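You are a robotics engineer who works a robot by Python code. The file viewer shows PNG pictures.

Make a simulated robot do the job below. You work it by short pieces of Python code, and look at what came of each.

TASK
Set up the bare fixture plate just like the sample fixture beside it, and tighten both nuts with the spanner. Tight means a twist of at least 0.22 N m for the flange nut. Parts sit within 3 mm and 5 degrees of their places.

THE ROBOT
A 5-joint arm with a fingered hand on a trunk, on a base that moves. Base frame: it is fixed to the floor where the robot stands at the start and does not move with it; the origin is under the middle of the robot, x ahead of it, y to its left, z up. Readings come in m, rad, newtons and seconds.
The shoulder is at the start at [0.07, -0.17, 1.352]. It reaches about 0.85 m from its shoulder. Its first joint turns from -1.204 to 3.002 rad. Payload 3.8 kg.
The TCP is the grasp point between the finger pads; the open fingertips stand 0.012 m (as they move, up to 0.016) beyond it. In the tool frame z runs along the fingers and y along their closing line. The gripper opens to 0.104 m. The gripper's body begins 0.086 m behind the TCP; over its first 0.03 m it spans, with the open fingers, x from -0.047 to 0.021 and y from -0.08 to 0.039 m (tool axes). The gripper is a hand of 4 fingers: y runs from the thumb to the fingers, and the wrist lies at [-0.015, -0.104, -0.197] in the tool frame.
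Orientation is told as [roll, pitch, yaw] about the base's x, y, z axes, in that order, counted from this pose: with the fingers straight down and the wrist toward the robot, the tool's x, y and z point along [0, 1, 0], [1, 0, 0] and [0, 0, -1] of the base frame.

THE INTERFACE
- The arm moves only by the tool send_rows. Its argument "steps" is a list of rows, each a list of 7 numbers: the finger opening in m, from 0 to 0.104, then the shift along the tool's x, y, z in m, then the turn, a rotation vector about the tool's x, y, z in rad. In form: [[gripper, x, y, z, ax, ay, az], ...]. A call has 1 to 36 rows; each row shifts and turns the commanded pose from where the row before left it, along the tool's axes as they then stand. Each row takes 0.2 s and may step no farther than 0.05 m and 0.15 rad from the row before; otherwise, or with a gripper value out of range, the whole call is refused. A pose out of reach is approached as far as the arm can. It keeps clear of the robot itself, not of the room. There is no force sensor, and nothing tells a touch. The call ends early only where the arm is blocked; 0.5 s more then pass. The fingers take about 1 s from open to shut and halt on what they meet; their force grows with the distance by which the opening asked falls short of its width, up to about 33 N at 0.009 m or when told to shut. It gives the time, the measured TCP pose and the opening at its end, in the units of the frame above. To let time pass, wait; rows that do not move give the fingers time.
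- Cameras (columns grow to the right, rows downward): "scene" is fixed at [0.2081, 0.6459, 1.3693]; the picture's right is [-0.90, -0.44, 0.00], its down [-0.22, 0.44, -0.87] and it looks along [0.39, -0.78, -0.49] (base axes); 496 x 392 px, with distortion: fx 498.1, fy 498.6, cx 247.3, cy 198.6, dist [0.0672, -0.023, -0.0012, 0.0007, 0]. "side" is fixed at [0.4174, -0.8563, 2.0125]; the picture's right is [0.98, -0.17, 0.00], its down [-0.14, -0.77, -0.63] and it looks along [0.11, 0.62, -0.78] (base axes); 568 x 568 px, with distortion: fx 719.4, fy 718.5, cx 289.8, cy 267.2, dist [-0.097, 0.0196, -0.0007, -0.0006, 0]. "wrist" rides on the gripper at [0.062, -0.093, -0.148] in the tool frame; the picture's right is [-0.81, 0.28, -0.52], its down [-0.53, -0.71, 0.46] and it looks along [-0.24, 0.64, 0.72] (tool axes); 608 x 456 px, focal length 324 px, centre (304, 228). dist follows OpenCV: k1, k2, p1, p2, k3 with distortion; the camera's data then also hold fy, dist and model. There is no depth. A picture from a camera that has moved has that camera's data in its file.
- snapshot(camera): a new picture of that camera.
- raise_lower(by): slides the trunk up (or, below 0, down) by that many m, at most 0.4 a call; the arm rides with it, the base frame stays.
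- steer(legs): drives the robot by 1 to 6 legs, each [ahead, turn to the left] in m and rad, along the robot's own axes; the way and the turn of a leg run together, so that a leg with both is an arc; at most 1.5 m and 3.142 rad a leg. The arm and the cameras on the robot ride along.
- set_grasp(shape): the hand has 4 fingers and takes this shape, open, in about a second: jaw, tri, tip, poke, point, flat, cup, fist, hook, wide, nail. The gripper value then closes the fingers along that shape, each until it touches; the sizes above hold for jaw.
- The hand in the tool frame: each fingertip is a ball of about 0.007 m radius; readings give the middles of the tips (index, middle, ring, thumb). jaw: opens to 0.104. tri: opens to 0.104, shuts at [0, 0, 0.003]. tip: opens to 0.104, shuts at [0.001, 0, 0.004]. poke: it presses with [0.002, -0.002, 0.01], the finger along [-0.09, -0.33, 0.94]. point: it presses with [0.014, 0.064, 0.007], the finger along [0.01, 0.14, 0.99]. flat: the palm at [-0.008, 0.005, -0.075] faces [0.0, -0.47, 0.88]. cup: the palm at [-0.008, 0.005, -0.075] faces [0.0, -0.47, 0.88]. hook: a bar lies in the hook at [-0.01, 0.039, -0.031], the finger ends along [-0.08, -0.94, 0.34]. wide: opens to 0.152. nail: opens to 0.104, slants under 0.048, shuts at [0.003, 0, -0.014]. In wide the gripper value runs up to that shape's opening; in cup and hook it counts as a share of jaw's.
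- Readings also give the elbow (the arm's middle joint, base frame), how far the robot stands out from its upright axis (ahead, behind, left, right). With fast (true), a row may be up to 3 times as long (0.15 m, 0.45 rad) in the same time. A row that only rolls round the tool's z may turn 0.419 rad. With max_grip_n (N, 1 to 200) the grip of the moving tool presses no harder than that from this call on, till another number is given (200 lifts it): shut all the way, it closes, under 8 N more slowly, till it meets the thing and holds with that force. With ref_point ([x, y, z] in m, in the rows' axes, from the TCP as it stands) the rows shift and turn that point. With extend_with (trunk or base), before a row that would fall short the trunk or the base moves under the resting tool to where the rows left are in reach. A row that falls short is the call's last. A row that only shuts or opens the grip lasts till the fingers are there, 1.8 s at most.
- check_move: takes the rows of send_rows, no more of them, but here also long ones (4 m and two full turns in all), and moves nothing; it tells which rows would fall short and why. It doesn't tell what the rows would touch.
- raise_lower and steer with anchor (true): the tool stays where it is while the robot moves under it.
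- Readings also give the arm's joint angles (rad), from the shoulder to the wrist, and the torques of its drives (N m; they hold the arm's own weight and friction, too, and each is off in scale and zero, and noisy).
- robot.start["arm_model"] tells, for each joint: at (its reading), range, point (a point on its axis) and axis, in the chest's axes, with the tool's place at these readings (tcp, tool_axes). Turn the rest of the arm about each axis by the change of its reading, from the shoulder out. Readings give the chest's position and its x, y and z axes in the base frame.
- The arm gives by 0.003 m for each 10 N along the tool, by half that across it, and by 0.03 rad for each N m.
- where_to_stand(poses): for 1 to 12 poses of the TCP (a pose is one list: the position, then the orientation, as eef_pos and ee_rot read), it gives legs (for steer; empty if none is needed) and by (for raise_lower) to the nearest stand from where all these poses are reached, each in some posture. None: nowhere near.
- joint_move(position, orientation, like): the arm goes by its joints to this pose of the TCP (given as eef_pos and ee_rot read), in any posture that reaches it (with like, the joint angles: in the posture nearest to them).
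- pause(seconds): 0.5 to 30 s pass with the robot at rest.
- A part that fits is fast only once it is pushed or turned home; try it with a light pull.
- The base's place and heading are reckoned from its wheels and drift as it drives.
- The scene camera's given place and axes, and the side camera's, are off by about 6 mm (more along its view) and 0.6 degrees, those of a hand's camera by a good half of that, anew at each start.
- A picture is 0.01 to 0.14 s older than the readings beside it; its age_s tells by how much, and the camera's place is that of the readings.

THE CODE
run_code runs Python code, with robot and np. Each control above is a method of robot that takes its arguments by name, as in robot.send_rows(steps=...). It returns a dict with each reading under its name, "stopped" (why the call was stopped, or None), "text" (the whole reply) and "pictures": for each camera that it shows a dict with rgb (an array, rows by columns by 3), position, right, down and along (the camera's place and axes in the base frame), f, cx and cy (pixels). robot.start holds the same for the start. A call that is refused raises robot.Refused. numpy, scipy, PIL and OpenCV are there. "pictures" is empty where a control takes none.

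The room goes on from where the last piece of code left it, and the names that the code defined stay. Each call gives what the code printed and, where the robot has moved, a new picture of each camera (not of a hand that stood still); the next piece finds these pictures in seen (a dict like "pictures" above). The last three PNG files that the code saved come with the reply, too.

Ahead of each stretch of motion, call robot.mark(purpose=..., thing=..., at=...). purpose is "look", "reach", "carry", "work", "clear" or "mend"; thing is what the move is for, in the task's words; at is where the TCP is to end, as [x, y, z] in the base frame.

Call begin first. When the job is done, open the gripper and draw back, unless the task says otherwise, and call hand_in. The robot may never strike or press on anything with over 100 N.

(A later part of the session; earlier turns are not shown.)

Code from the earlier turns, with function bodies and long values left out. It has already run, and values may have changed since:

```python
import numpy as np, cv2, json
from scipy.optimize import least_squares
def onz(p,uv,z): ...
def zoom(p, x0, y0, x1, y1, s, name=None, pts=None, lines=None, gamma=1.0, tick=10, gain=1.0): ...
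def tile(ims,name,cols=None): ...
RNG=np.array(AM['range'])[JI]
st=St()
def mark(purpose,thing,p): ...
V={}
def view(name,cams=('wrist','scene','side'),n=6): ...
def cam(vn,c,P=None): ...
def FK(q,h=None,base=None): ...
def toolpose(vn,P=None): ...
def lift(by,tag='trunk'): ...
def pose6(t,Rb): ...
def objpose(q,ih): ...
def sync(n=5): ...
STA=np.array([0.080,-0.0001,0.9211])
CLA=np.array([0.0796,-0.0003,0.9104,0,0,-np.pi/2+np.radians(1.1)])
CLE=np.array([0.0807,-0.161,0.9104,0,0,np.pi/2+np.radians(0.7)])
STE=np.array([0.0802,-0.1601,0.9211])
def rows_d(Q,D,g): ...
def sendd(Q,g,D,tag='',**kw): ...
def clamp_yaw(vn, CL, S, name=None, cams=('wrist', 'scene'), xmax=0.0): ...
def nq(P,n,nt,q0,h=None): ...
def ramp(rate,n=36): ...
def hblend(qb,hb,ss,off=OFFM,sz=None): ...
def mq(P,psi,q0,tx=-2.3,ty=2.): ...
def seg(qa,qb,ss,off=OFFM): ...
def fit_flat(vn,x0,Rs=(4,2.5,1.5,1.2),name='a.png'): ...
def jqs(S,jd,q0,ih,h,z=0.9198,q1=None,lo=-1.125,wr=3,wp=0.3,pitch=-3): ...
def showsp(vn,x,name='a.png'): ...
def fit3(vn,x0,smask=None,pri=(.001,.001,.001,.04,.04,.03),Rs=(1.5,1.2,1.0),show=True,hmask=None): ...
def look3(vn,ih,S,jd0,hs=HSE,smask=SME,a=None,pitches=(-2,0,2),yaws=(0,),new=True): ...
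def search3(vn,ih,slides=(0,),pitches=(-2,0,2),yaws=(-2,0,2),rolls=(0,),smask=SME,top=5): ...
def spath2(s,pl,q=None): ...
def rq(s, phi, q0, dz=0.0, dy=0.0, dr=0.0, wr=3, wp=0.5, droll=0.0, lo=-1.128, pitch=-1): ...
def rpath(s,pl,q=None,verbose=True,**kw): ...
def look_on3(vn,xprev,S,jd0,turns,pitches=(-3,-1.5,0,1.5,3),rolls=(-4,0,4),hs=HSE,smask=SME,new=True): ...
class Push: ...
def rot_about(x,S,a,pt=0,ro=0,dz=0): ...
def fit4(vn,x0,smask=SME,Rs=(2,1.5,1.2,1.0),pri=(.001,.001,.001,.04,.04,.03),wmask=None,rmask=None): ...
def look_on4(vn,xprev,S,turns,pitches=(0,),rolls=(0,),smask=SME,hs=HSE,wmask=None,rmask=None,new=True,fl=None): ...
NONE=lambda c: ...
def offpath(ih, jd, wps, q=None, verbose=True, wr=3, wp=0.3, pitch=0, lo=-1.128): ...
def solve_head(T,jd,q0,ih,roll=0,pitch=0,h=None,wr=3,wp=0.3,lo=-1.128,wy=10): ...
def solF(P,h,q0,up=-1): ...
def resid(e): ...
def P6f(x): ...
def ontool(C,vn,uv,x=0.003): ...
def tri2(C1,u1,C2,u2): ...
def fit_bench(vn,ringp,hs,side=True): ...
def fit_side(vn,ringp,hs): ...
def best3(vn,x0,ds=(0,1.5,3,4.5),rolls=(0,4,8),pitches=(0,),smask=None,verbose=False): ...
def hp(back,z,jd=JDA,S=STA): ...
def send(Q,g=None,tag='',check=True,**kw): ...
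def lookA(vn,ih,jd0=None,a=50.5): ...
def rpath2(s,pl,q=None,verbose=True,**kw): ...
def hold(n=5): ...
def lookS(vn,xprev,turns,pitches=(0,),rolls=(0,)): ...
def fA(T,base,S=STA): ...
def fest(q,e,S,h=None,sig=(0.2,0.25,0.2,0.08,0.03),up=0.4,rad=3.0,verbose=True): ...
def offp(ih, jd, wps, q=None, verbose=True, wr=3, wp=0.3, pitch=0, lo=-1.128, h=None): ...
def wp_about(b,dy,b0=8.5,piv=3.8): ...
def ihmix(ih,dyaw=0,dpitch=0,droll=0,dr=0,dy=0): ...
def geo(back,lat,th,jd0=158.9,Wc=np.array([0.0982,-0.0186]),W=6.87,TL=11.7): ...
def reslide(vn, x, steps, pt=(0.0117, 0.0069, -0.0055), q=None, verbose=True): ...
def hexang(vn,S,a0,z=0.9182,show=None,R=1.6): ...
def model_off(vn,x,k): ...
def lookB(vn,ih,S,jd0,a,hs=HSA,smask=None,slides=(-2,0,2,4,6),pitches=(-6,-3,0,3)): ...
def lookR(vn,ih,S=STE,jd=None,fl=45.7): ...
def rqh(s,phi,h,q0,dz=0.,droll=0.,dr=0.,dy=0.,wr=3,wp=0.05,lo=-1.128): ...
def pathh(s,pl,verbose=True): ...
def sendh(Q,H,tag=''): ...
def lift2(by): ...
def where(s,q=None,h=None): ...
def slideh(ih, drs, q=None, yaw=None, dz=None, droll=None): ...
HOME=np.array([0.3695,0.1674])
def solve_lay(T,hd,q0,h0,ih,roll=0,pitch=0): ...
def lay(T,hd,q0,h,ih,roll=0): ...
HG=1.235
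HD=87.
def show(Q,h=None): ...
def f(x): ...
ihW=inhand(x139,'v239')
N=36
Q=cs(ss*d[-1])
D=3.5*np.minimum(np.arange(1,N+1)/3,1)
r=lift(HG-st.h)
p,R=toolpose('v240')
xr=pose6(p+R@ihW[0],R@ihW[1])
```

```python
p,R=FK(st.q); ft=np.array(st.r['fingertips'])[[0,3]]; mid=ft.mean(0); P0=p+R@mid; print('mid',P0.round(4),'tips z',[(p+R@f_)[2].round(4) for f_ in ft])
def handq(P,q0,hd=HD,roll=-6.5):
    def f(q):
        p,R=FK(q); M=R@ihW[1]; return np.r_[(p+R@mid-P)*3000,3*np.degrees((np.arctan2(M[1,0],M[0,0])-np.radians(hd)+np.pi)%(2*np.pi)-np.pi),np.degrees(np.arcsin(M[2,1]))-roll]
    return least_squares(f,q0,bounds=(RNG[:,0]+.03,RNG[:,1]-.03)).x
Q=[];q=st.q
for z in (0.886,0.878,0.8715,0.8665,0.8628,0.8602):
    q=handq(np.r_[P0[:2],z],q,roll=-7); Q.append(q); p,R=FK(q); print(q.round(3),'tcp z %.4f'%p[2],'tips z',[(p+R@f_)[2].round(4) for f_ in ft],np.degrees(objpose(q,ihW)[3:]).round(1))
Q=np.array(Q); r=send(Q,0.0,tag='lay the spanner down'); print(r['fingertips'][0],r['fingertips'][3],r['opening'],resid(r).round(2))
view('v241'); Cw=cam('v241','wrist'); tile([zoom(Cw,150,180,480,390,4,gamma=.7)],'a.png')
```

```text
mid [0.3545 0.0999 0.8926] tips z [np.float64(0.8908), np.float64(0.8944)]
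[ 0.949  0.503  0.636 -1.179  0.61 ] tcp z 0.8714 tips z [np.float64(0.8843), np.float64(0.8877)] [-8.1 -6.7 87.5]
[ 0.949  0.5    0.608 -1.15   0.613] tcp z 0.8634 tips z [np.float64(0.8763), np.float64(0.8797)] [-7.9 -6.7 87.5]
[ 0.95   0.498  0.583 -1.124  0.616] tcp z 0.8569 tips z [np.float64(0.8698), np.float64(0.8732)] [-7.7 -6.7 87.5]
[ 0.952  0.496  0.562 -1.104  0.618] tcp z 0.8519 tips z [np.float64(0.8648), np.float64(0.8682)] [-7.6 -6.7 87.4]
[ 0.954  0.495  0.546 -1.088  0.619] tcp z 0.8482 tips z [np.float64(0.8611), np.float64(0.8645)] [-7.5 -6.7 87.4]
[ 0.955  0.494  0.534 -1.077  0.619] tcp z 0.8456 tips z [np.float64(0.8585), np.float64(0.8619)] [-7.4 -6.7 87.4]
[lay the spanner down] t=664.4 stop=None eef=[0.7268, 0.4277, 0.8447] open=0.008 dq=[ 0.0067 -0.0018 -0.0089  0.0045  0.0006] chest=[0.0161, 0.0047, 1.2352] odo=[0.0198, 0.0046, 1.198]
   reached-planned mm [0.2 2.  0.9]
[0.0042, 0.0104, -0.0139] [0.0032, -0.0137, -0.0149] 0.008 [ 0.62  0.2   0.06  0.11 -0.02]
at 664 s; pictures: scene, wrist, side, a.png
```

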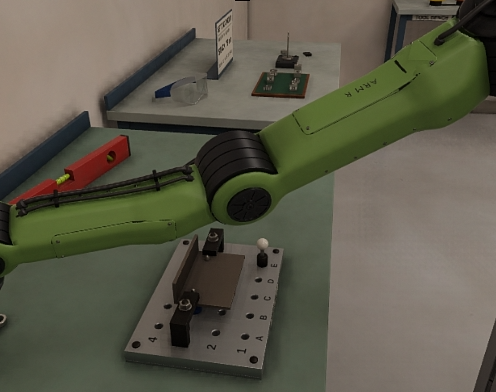

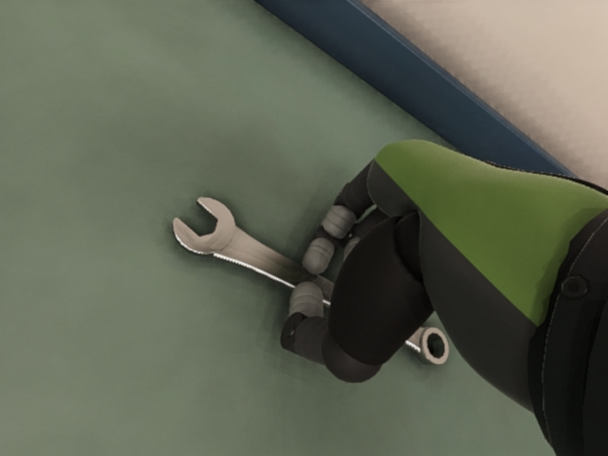

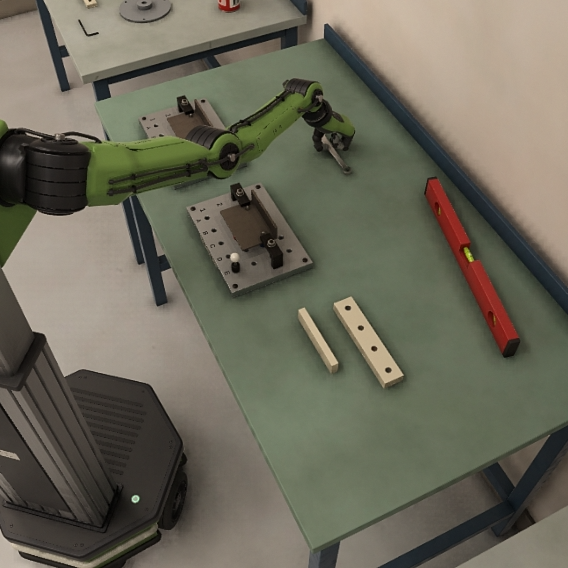

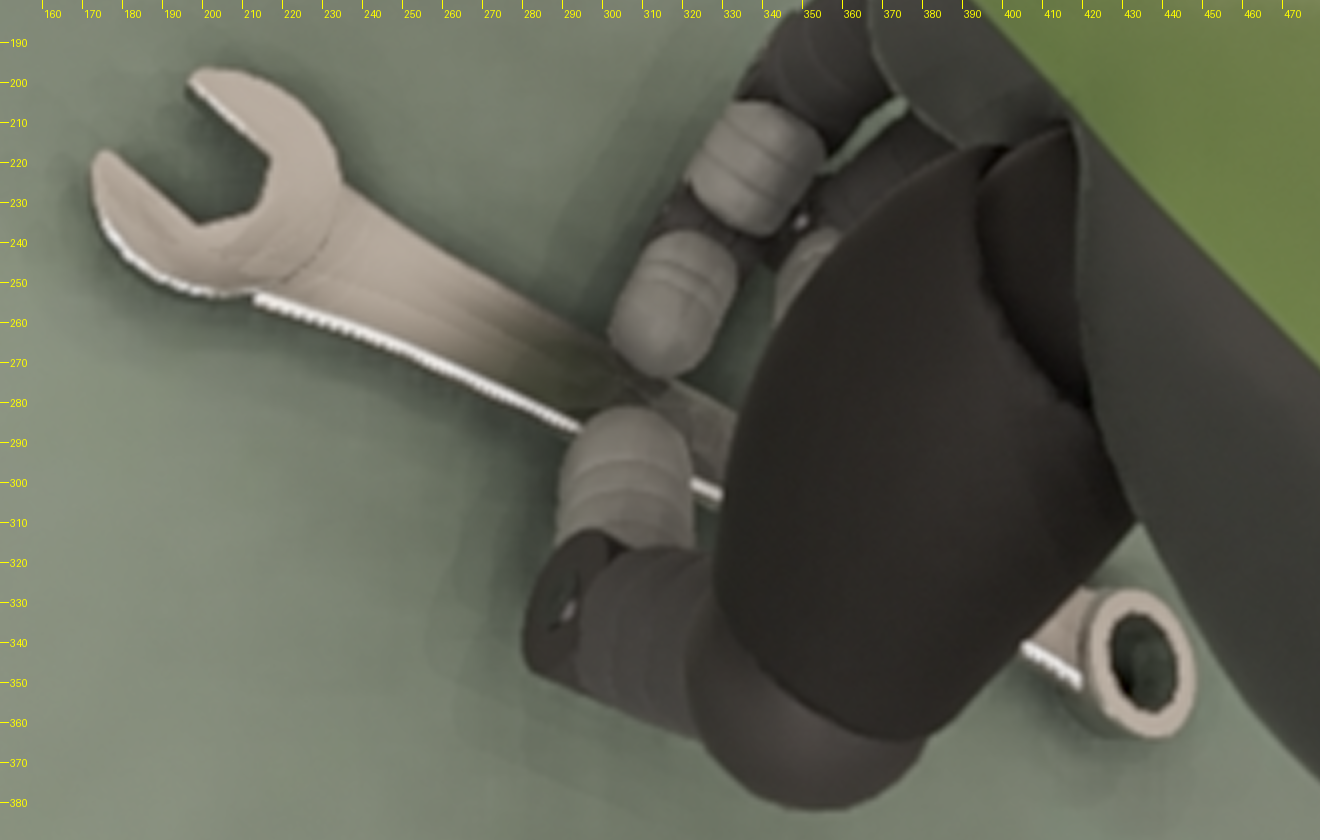

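```python
sync(9); p,R=FK(st.q); P1=p+R@mid; q=st.q; Q=[q.copy(),q.copy(),q.copy()]; G=[0.016,0.023,0.024]
for dz,du,g in ((0.004,0,0.024),(0.012,0,0.025),(0.024,-0.001,0.028),(0.038,-0.004,0.033),(0.052,-0.009,0.039),(0.066,-0.016,0.046),(0.080,-0.024,0.054),(0.093,-0.033,0.062),(0.105,-0.042,0.070),(0.115,-0.050,0.076),(0.122,-0.056,0.080),(0.125,-0.059,0.080)):
    q=handq(P1+[du,du*0.5,dz],q,roll=-7); Q.append(q); G.append(g); print(q.round(3),(FK(q)[0]*1000).round(0))
Q=np.array(Q)
ok_=[D0 for D0 in range(-6,7) if robot.check_move(steps=rows_d(Q,D0*np.clip((np.arange(len(Q))-3)/6,0,1),np.array(G)))['text'].startswith('every')]; print(ok_)
D0=(min(ok_)+max(ok_))/2
mark('clear','let go of the spanner and draw back',FK(Q[-1])[0])
r=sendd(Q,G,D0*np.clip((np.arange(len(Q))-3)/6,0,1),'let go'); print(r['opening'],r['elbow'])
view('v242')
```

```text
sync: reported-projected [ 0.1 -0.  -0.  -0.1  0.1 -0. ] projected-read [-1.8 -1.  -0.9 -3.   3.1  0.1]
[ 0.953  0.495  0.553 -1.094  0.618] [354.  97. 850.]
[ 0.95   0.498  0.586 -1.127  0.616] [354.  97. 858.]
[ 0.942  0.503  0.643 -1.181  0.612] [353.  96. 870.]
[ 0.926  0.509  0.721 -1.251  0.609] [350.  94. 884.]
[ 0.907  0.516  0.806 -1.326  0.607] [345.  92. 898.]
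[ 0.884  0.523  0.898 -1.406  0.604] [338.  88. 912.]
[ 0.863  0.531  0.987 -1.484  0.601] [330.  84. 926.]
[ 0.842  0.54   1.072 -1.559  0.597] [321.  79. 939.]
[ 0.825  0.548  1.147 -1.627  0.593] [312.  74. 951.]
[ 0.812  0.555  1.209 -1.683  0.589] [304.  70. 961.]
[ 0.803  0.56   1.253 -1.723  0.586] [298.  67. 968.]
[ 0.798  0.563  1.274 -1.742  0.585] [295.  65. 971.]
[-6, -5, -4, -3, -2, -1, 0, 1, 2, 3, 4, 5, 6]
[let go] t=668.4 stop=None eef=[0.68, 0.3778, 0.971] open=0.0747 dq=[ 0.0001  0.001   0.0044 -0.0022  0.0033] chest=[0.0161, 0.0047, 1.2351] odo=[0.0198, 0.0046, 1.198]
   reached-planned mm [ 0.  -0.1  1.3] trunk 1.2351 dq [ 0.     0.001  0.004 -0.002  0.003]
sync: reported-projected [-0.1 -0.  -0.   0.1 -0.1  0.1] projected-read [-0.1 -0.2 -1.3  0.8  3.7  2.3]
0.0747 [0.4495, 0.1506, 1.0547]
at 668 s; pictures: scene, wrist, side
```

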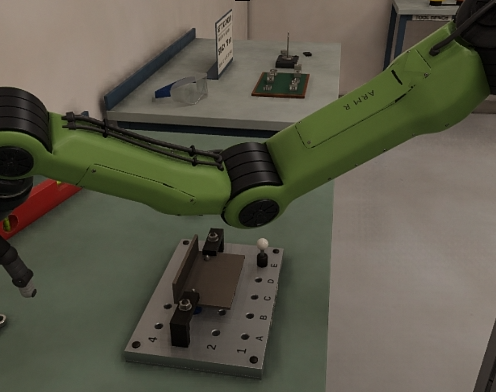

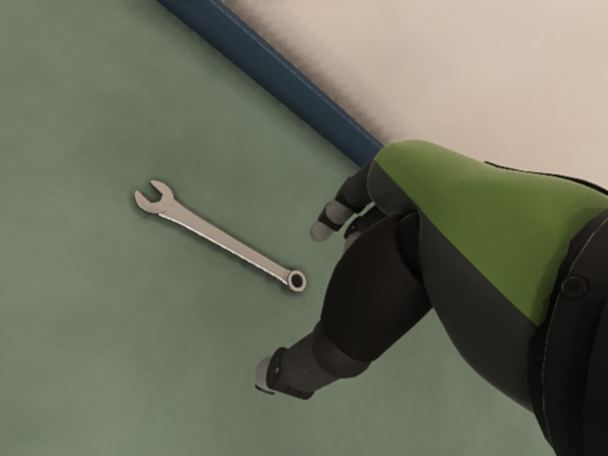

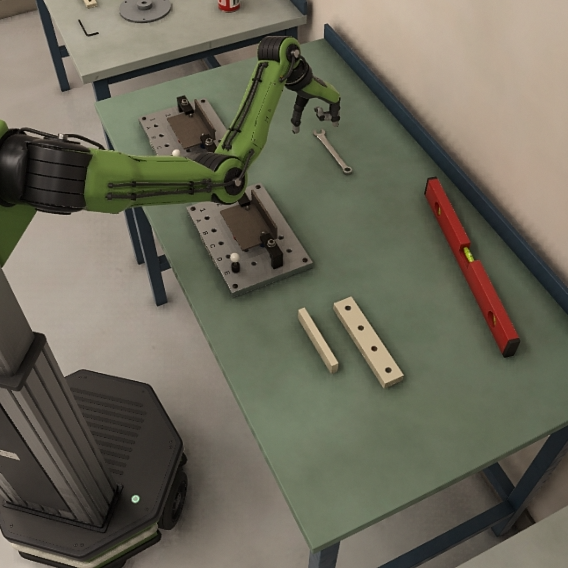

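```python
mark('clear','arm clear of the fixtures',FK(st.q)[0]+[0,0,0.18])
r=lift(0.18); print(r['elbow'],r['eef_pos'],r['opening'])
view('v243')
from PIL import Image
S0p=robot.start['pictures']
a=np.hstack([S0p['side']['rgb'],V['v243']['side']['rgb'].astype(np.uint8)]); Image.fromarray(a).resize((a.shape[1]*3//2,a.shape[0]*3//2),Image.LANCZOS).save('a.png')
a=np.hstack([S0p['scene']['rgb'],V['v243']['scene']['rgb'].astype(np.uint8)]); Image.fromarray(a).resize((a.shape[1]*2,a.shape[0]*2),Image.LANCZOS).save('b.png')
tile([zoom(cam('v243','side'),125,85,325,305,7,gamma=.7)],'c.png')
xb=fit_bench('v242',onz(cam('v242','wrist'),np.array([[296.,280.]]),0.8565)[0],(84,87,90))
```

```text
[trunk] t=671.1 stop=None eef=[0.682, 0.3776, 1.1504] open=0.0747 dq=[ 0.0005  0.0006  0.0051 -0.0051  0.0016] chest=[0.0165, 0.0052, 1.4137] odo=[0.0198, 0.0046, 1.198]
[-0.867, 0.073]
sync: reported-projected [-0.3 -0.2 -0.   0.6 -0.4  0.3] projected-read [-0.   0.  -0.  -0.2  1.1  1.8]
[0.4511, 0.1522, 1.2353] [0.682, 0.3776, 1.1504] 0.0747
head [0.358  0.1619] heading 88.8 (np.float64(0.31382861025929826), 205) balance [0.3567 0.0989]
at 671 s; pictures: scene, wrist, side, a.png, b.png, c.png
```

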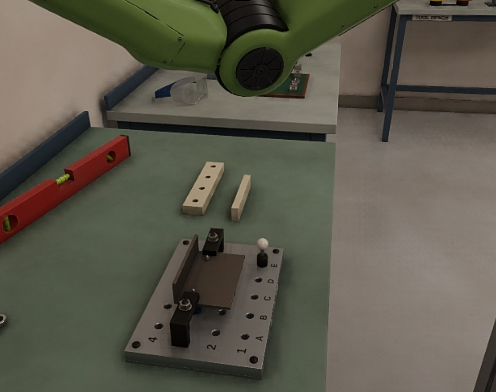

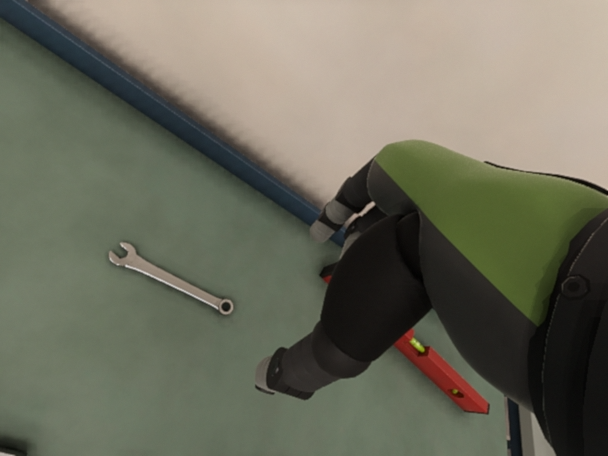

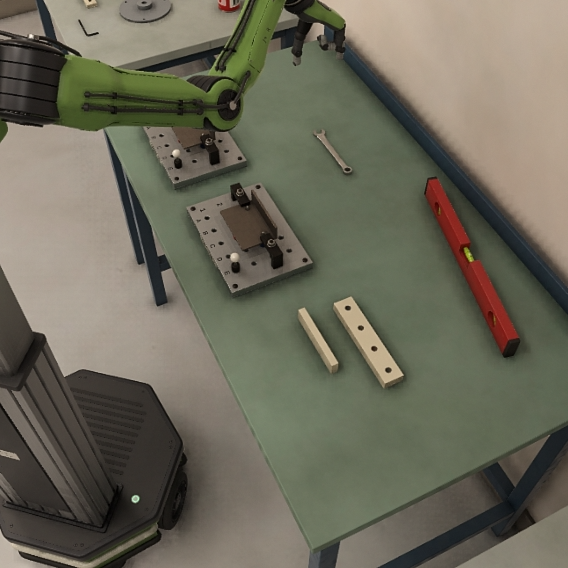

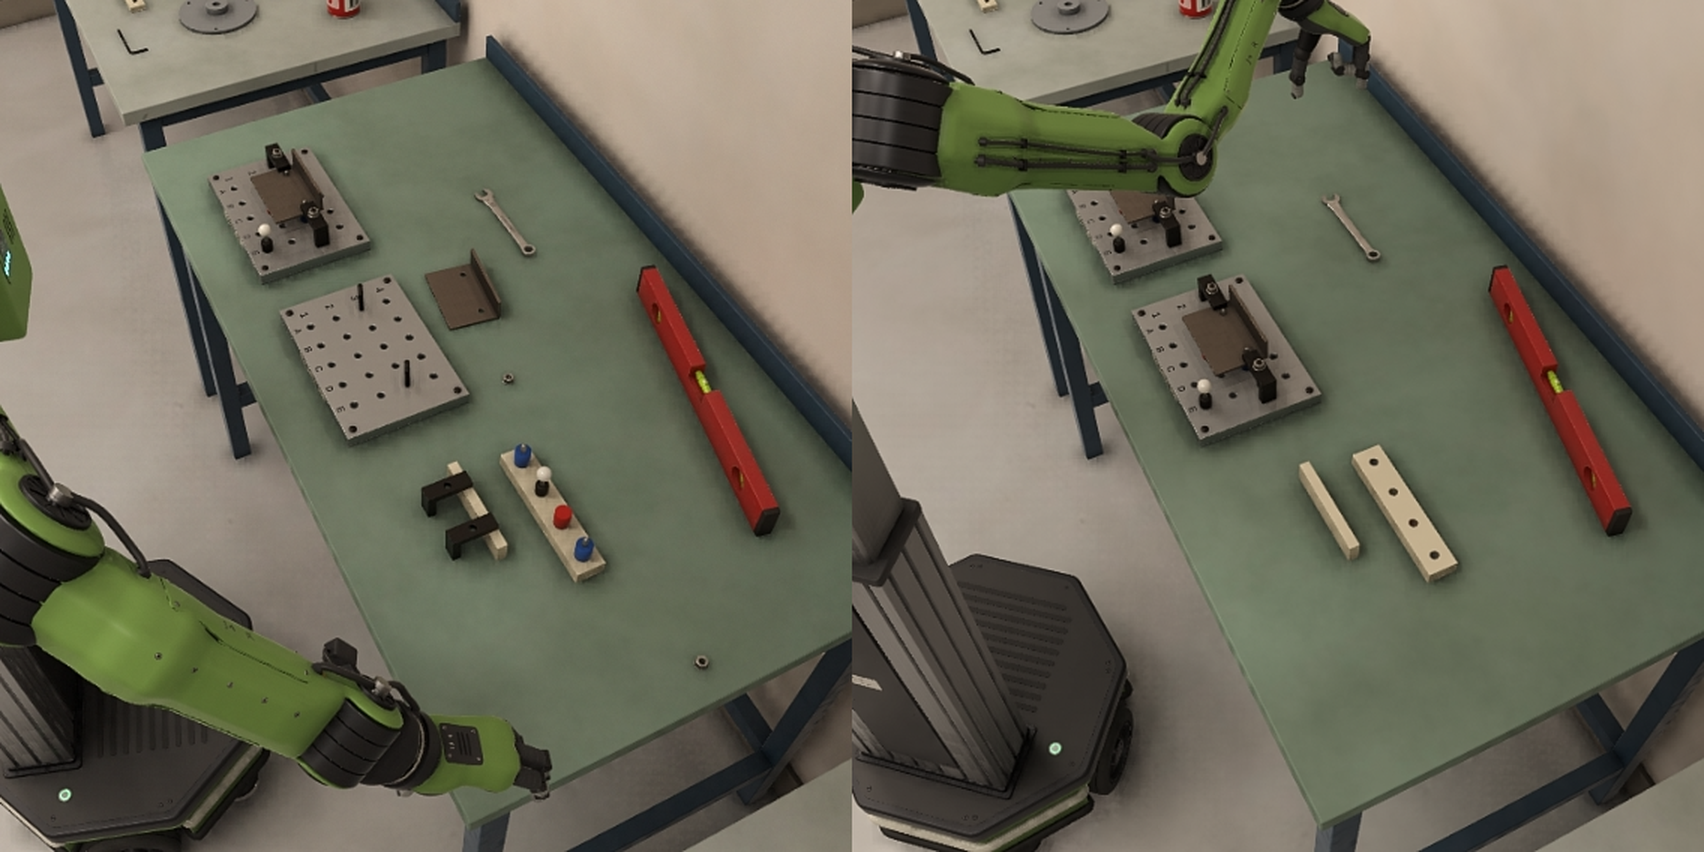

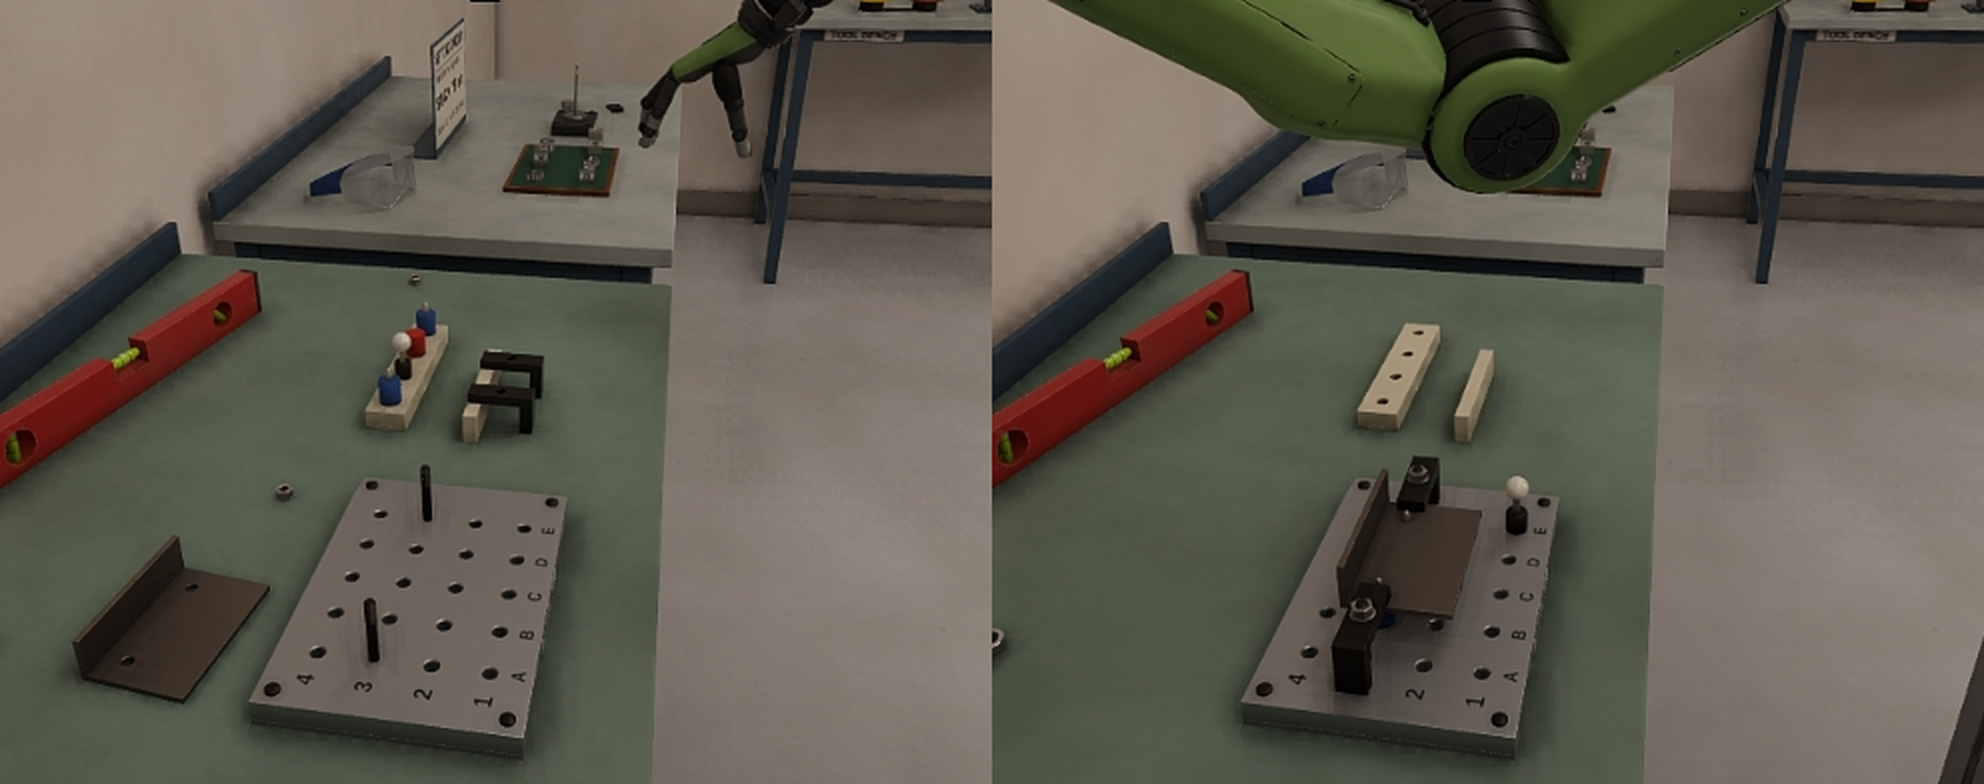

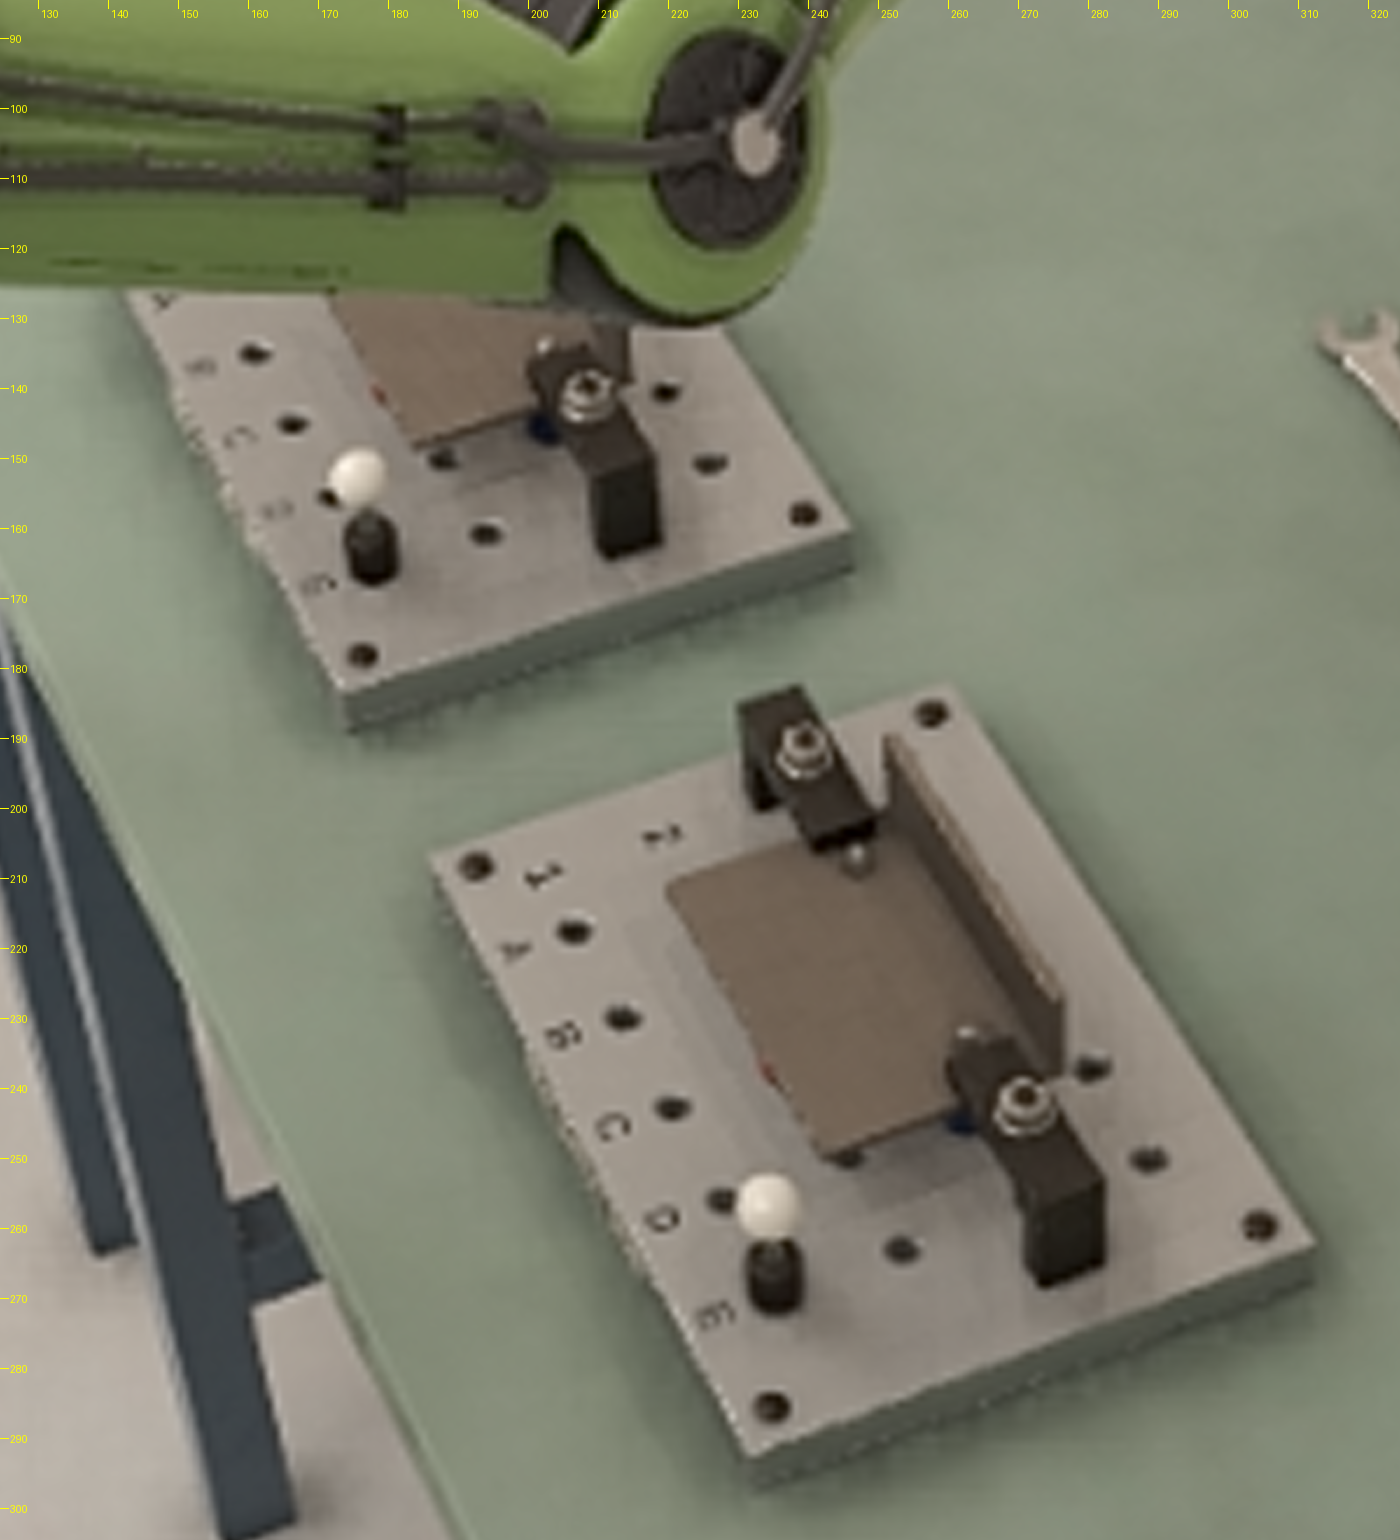

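```python
clamp_yaw('v243',CLA,STA,cams=('scene','side'),xmax=0.1); clamp_yaw('v243',CLE,STE,cams=('scene','side'),xmax=0.1)
print('spanner off its old place by %.0f mm'%(np.linalg.norm(xb[:2]-HOME)*1000))
```

```text
v243 ['scene yaw off -1.33 (res 0.14 n 60) shift [0.8 0.8]', 'side yaw off -1.42 (res 0.10 n 52) shift [0.7 0.2]']
v243 ['scene yaw off 1.20 (res 0.11 n 42) shift [-0.7  0.9]', 'side yaw off 1.43 (res 0.07 n 63) shift [-1.2  0.1]']
spanner off its old place by 13 mm
at 671 s; pictures: none, as the robot has not moved
```

Request:
hand_in()

```text
Handed in.
```

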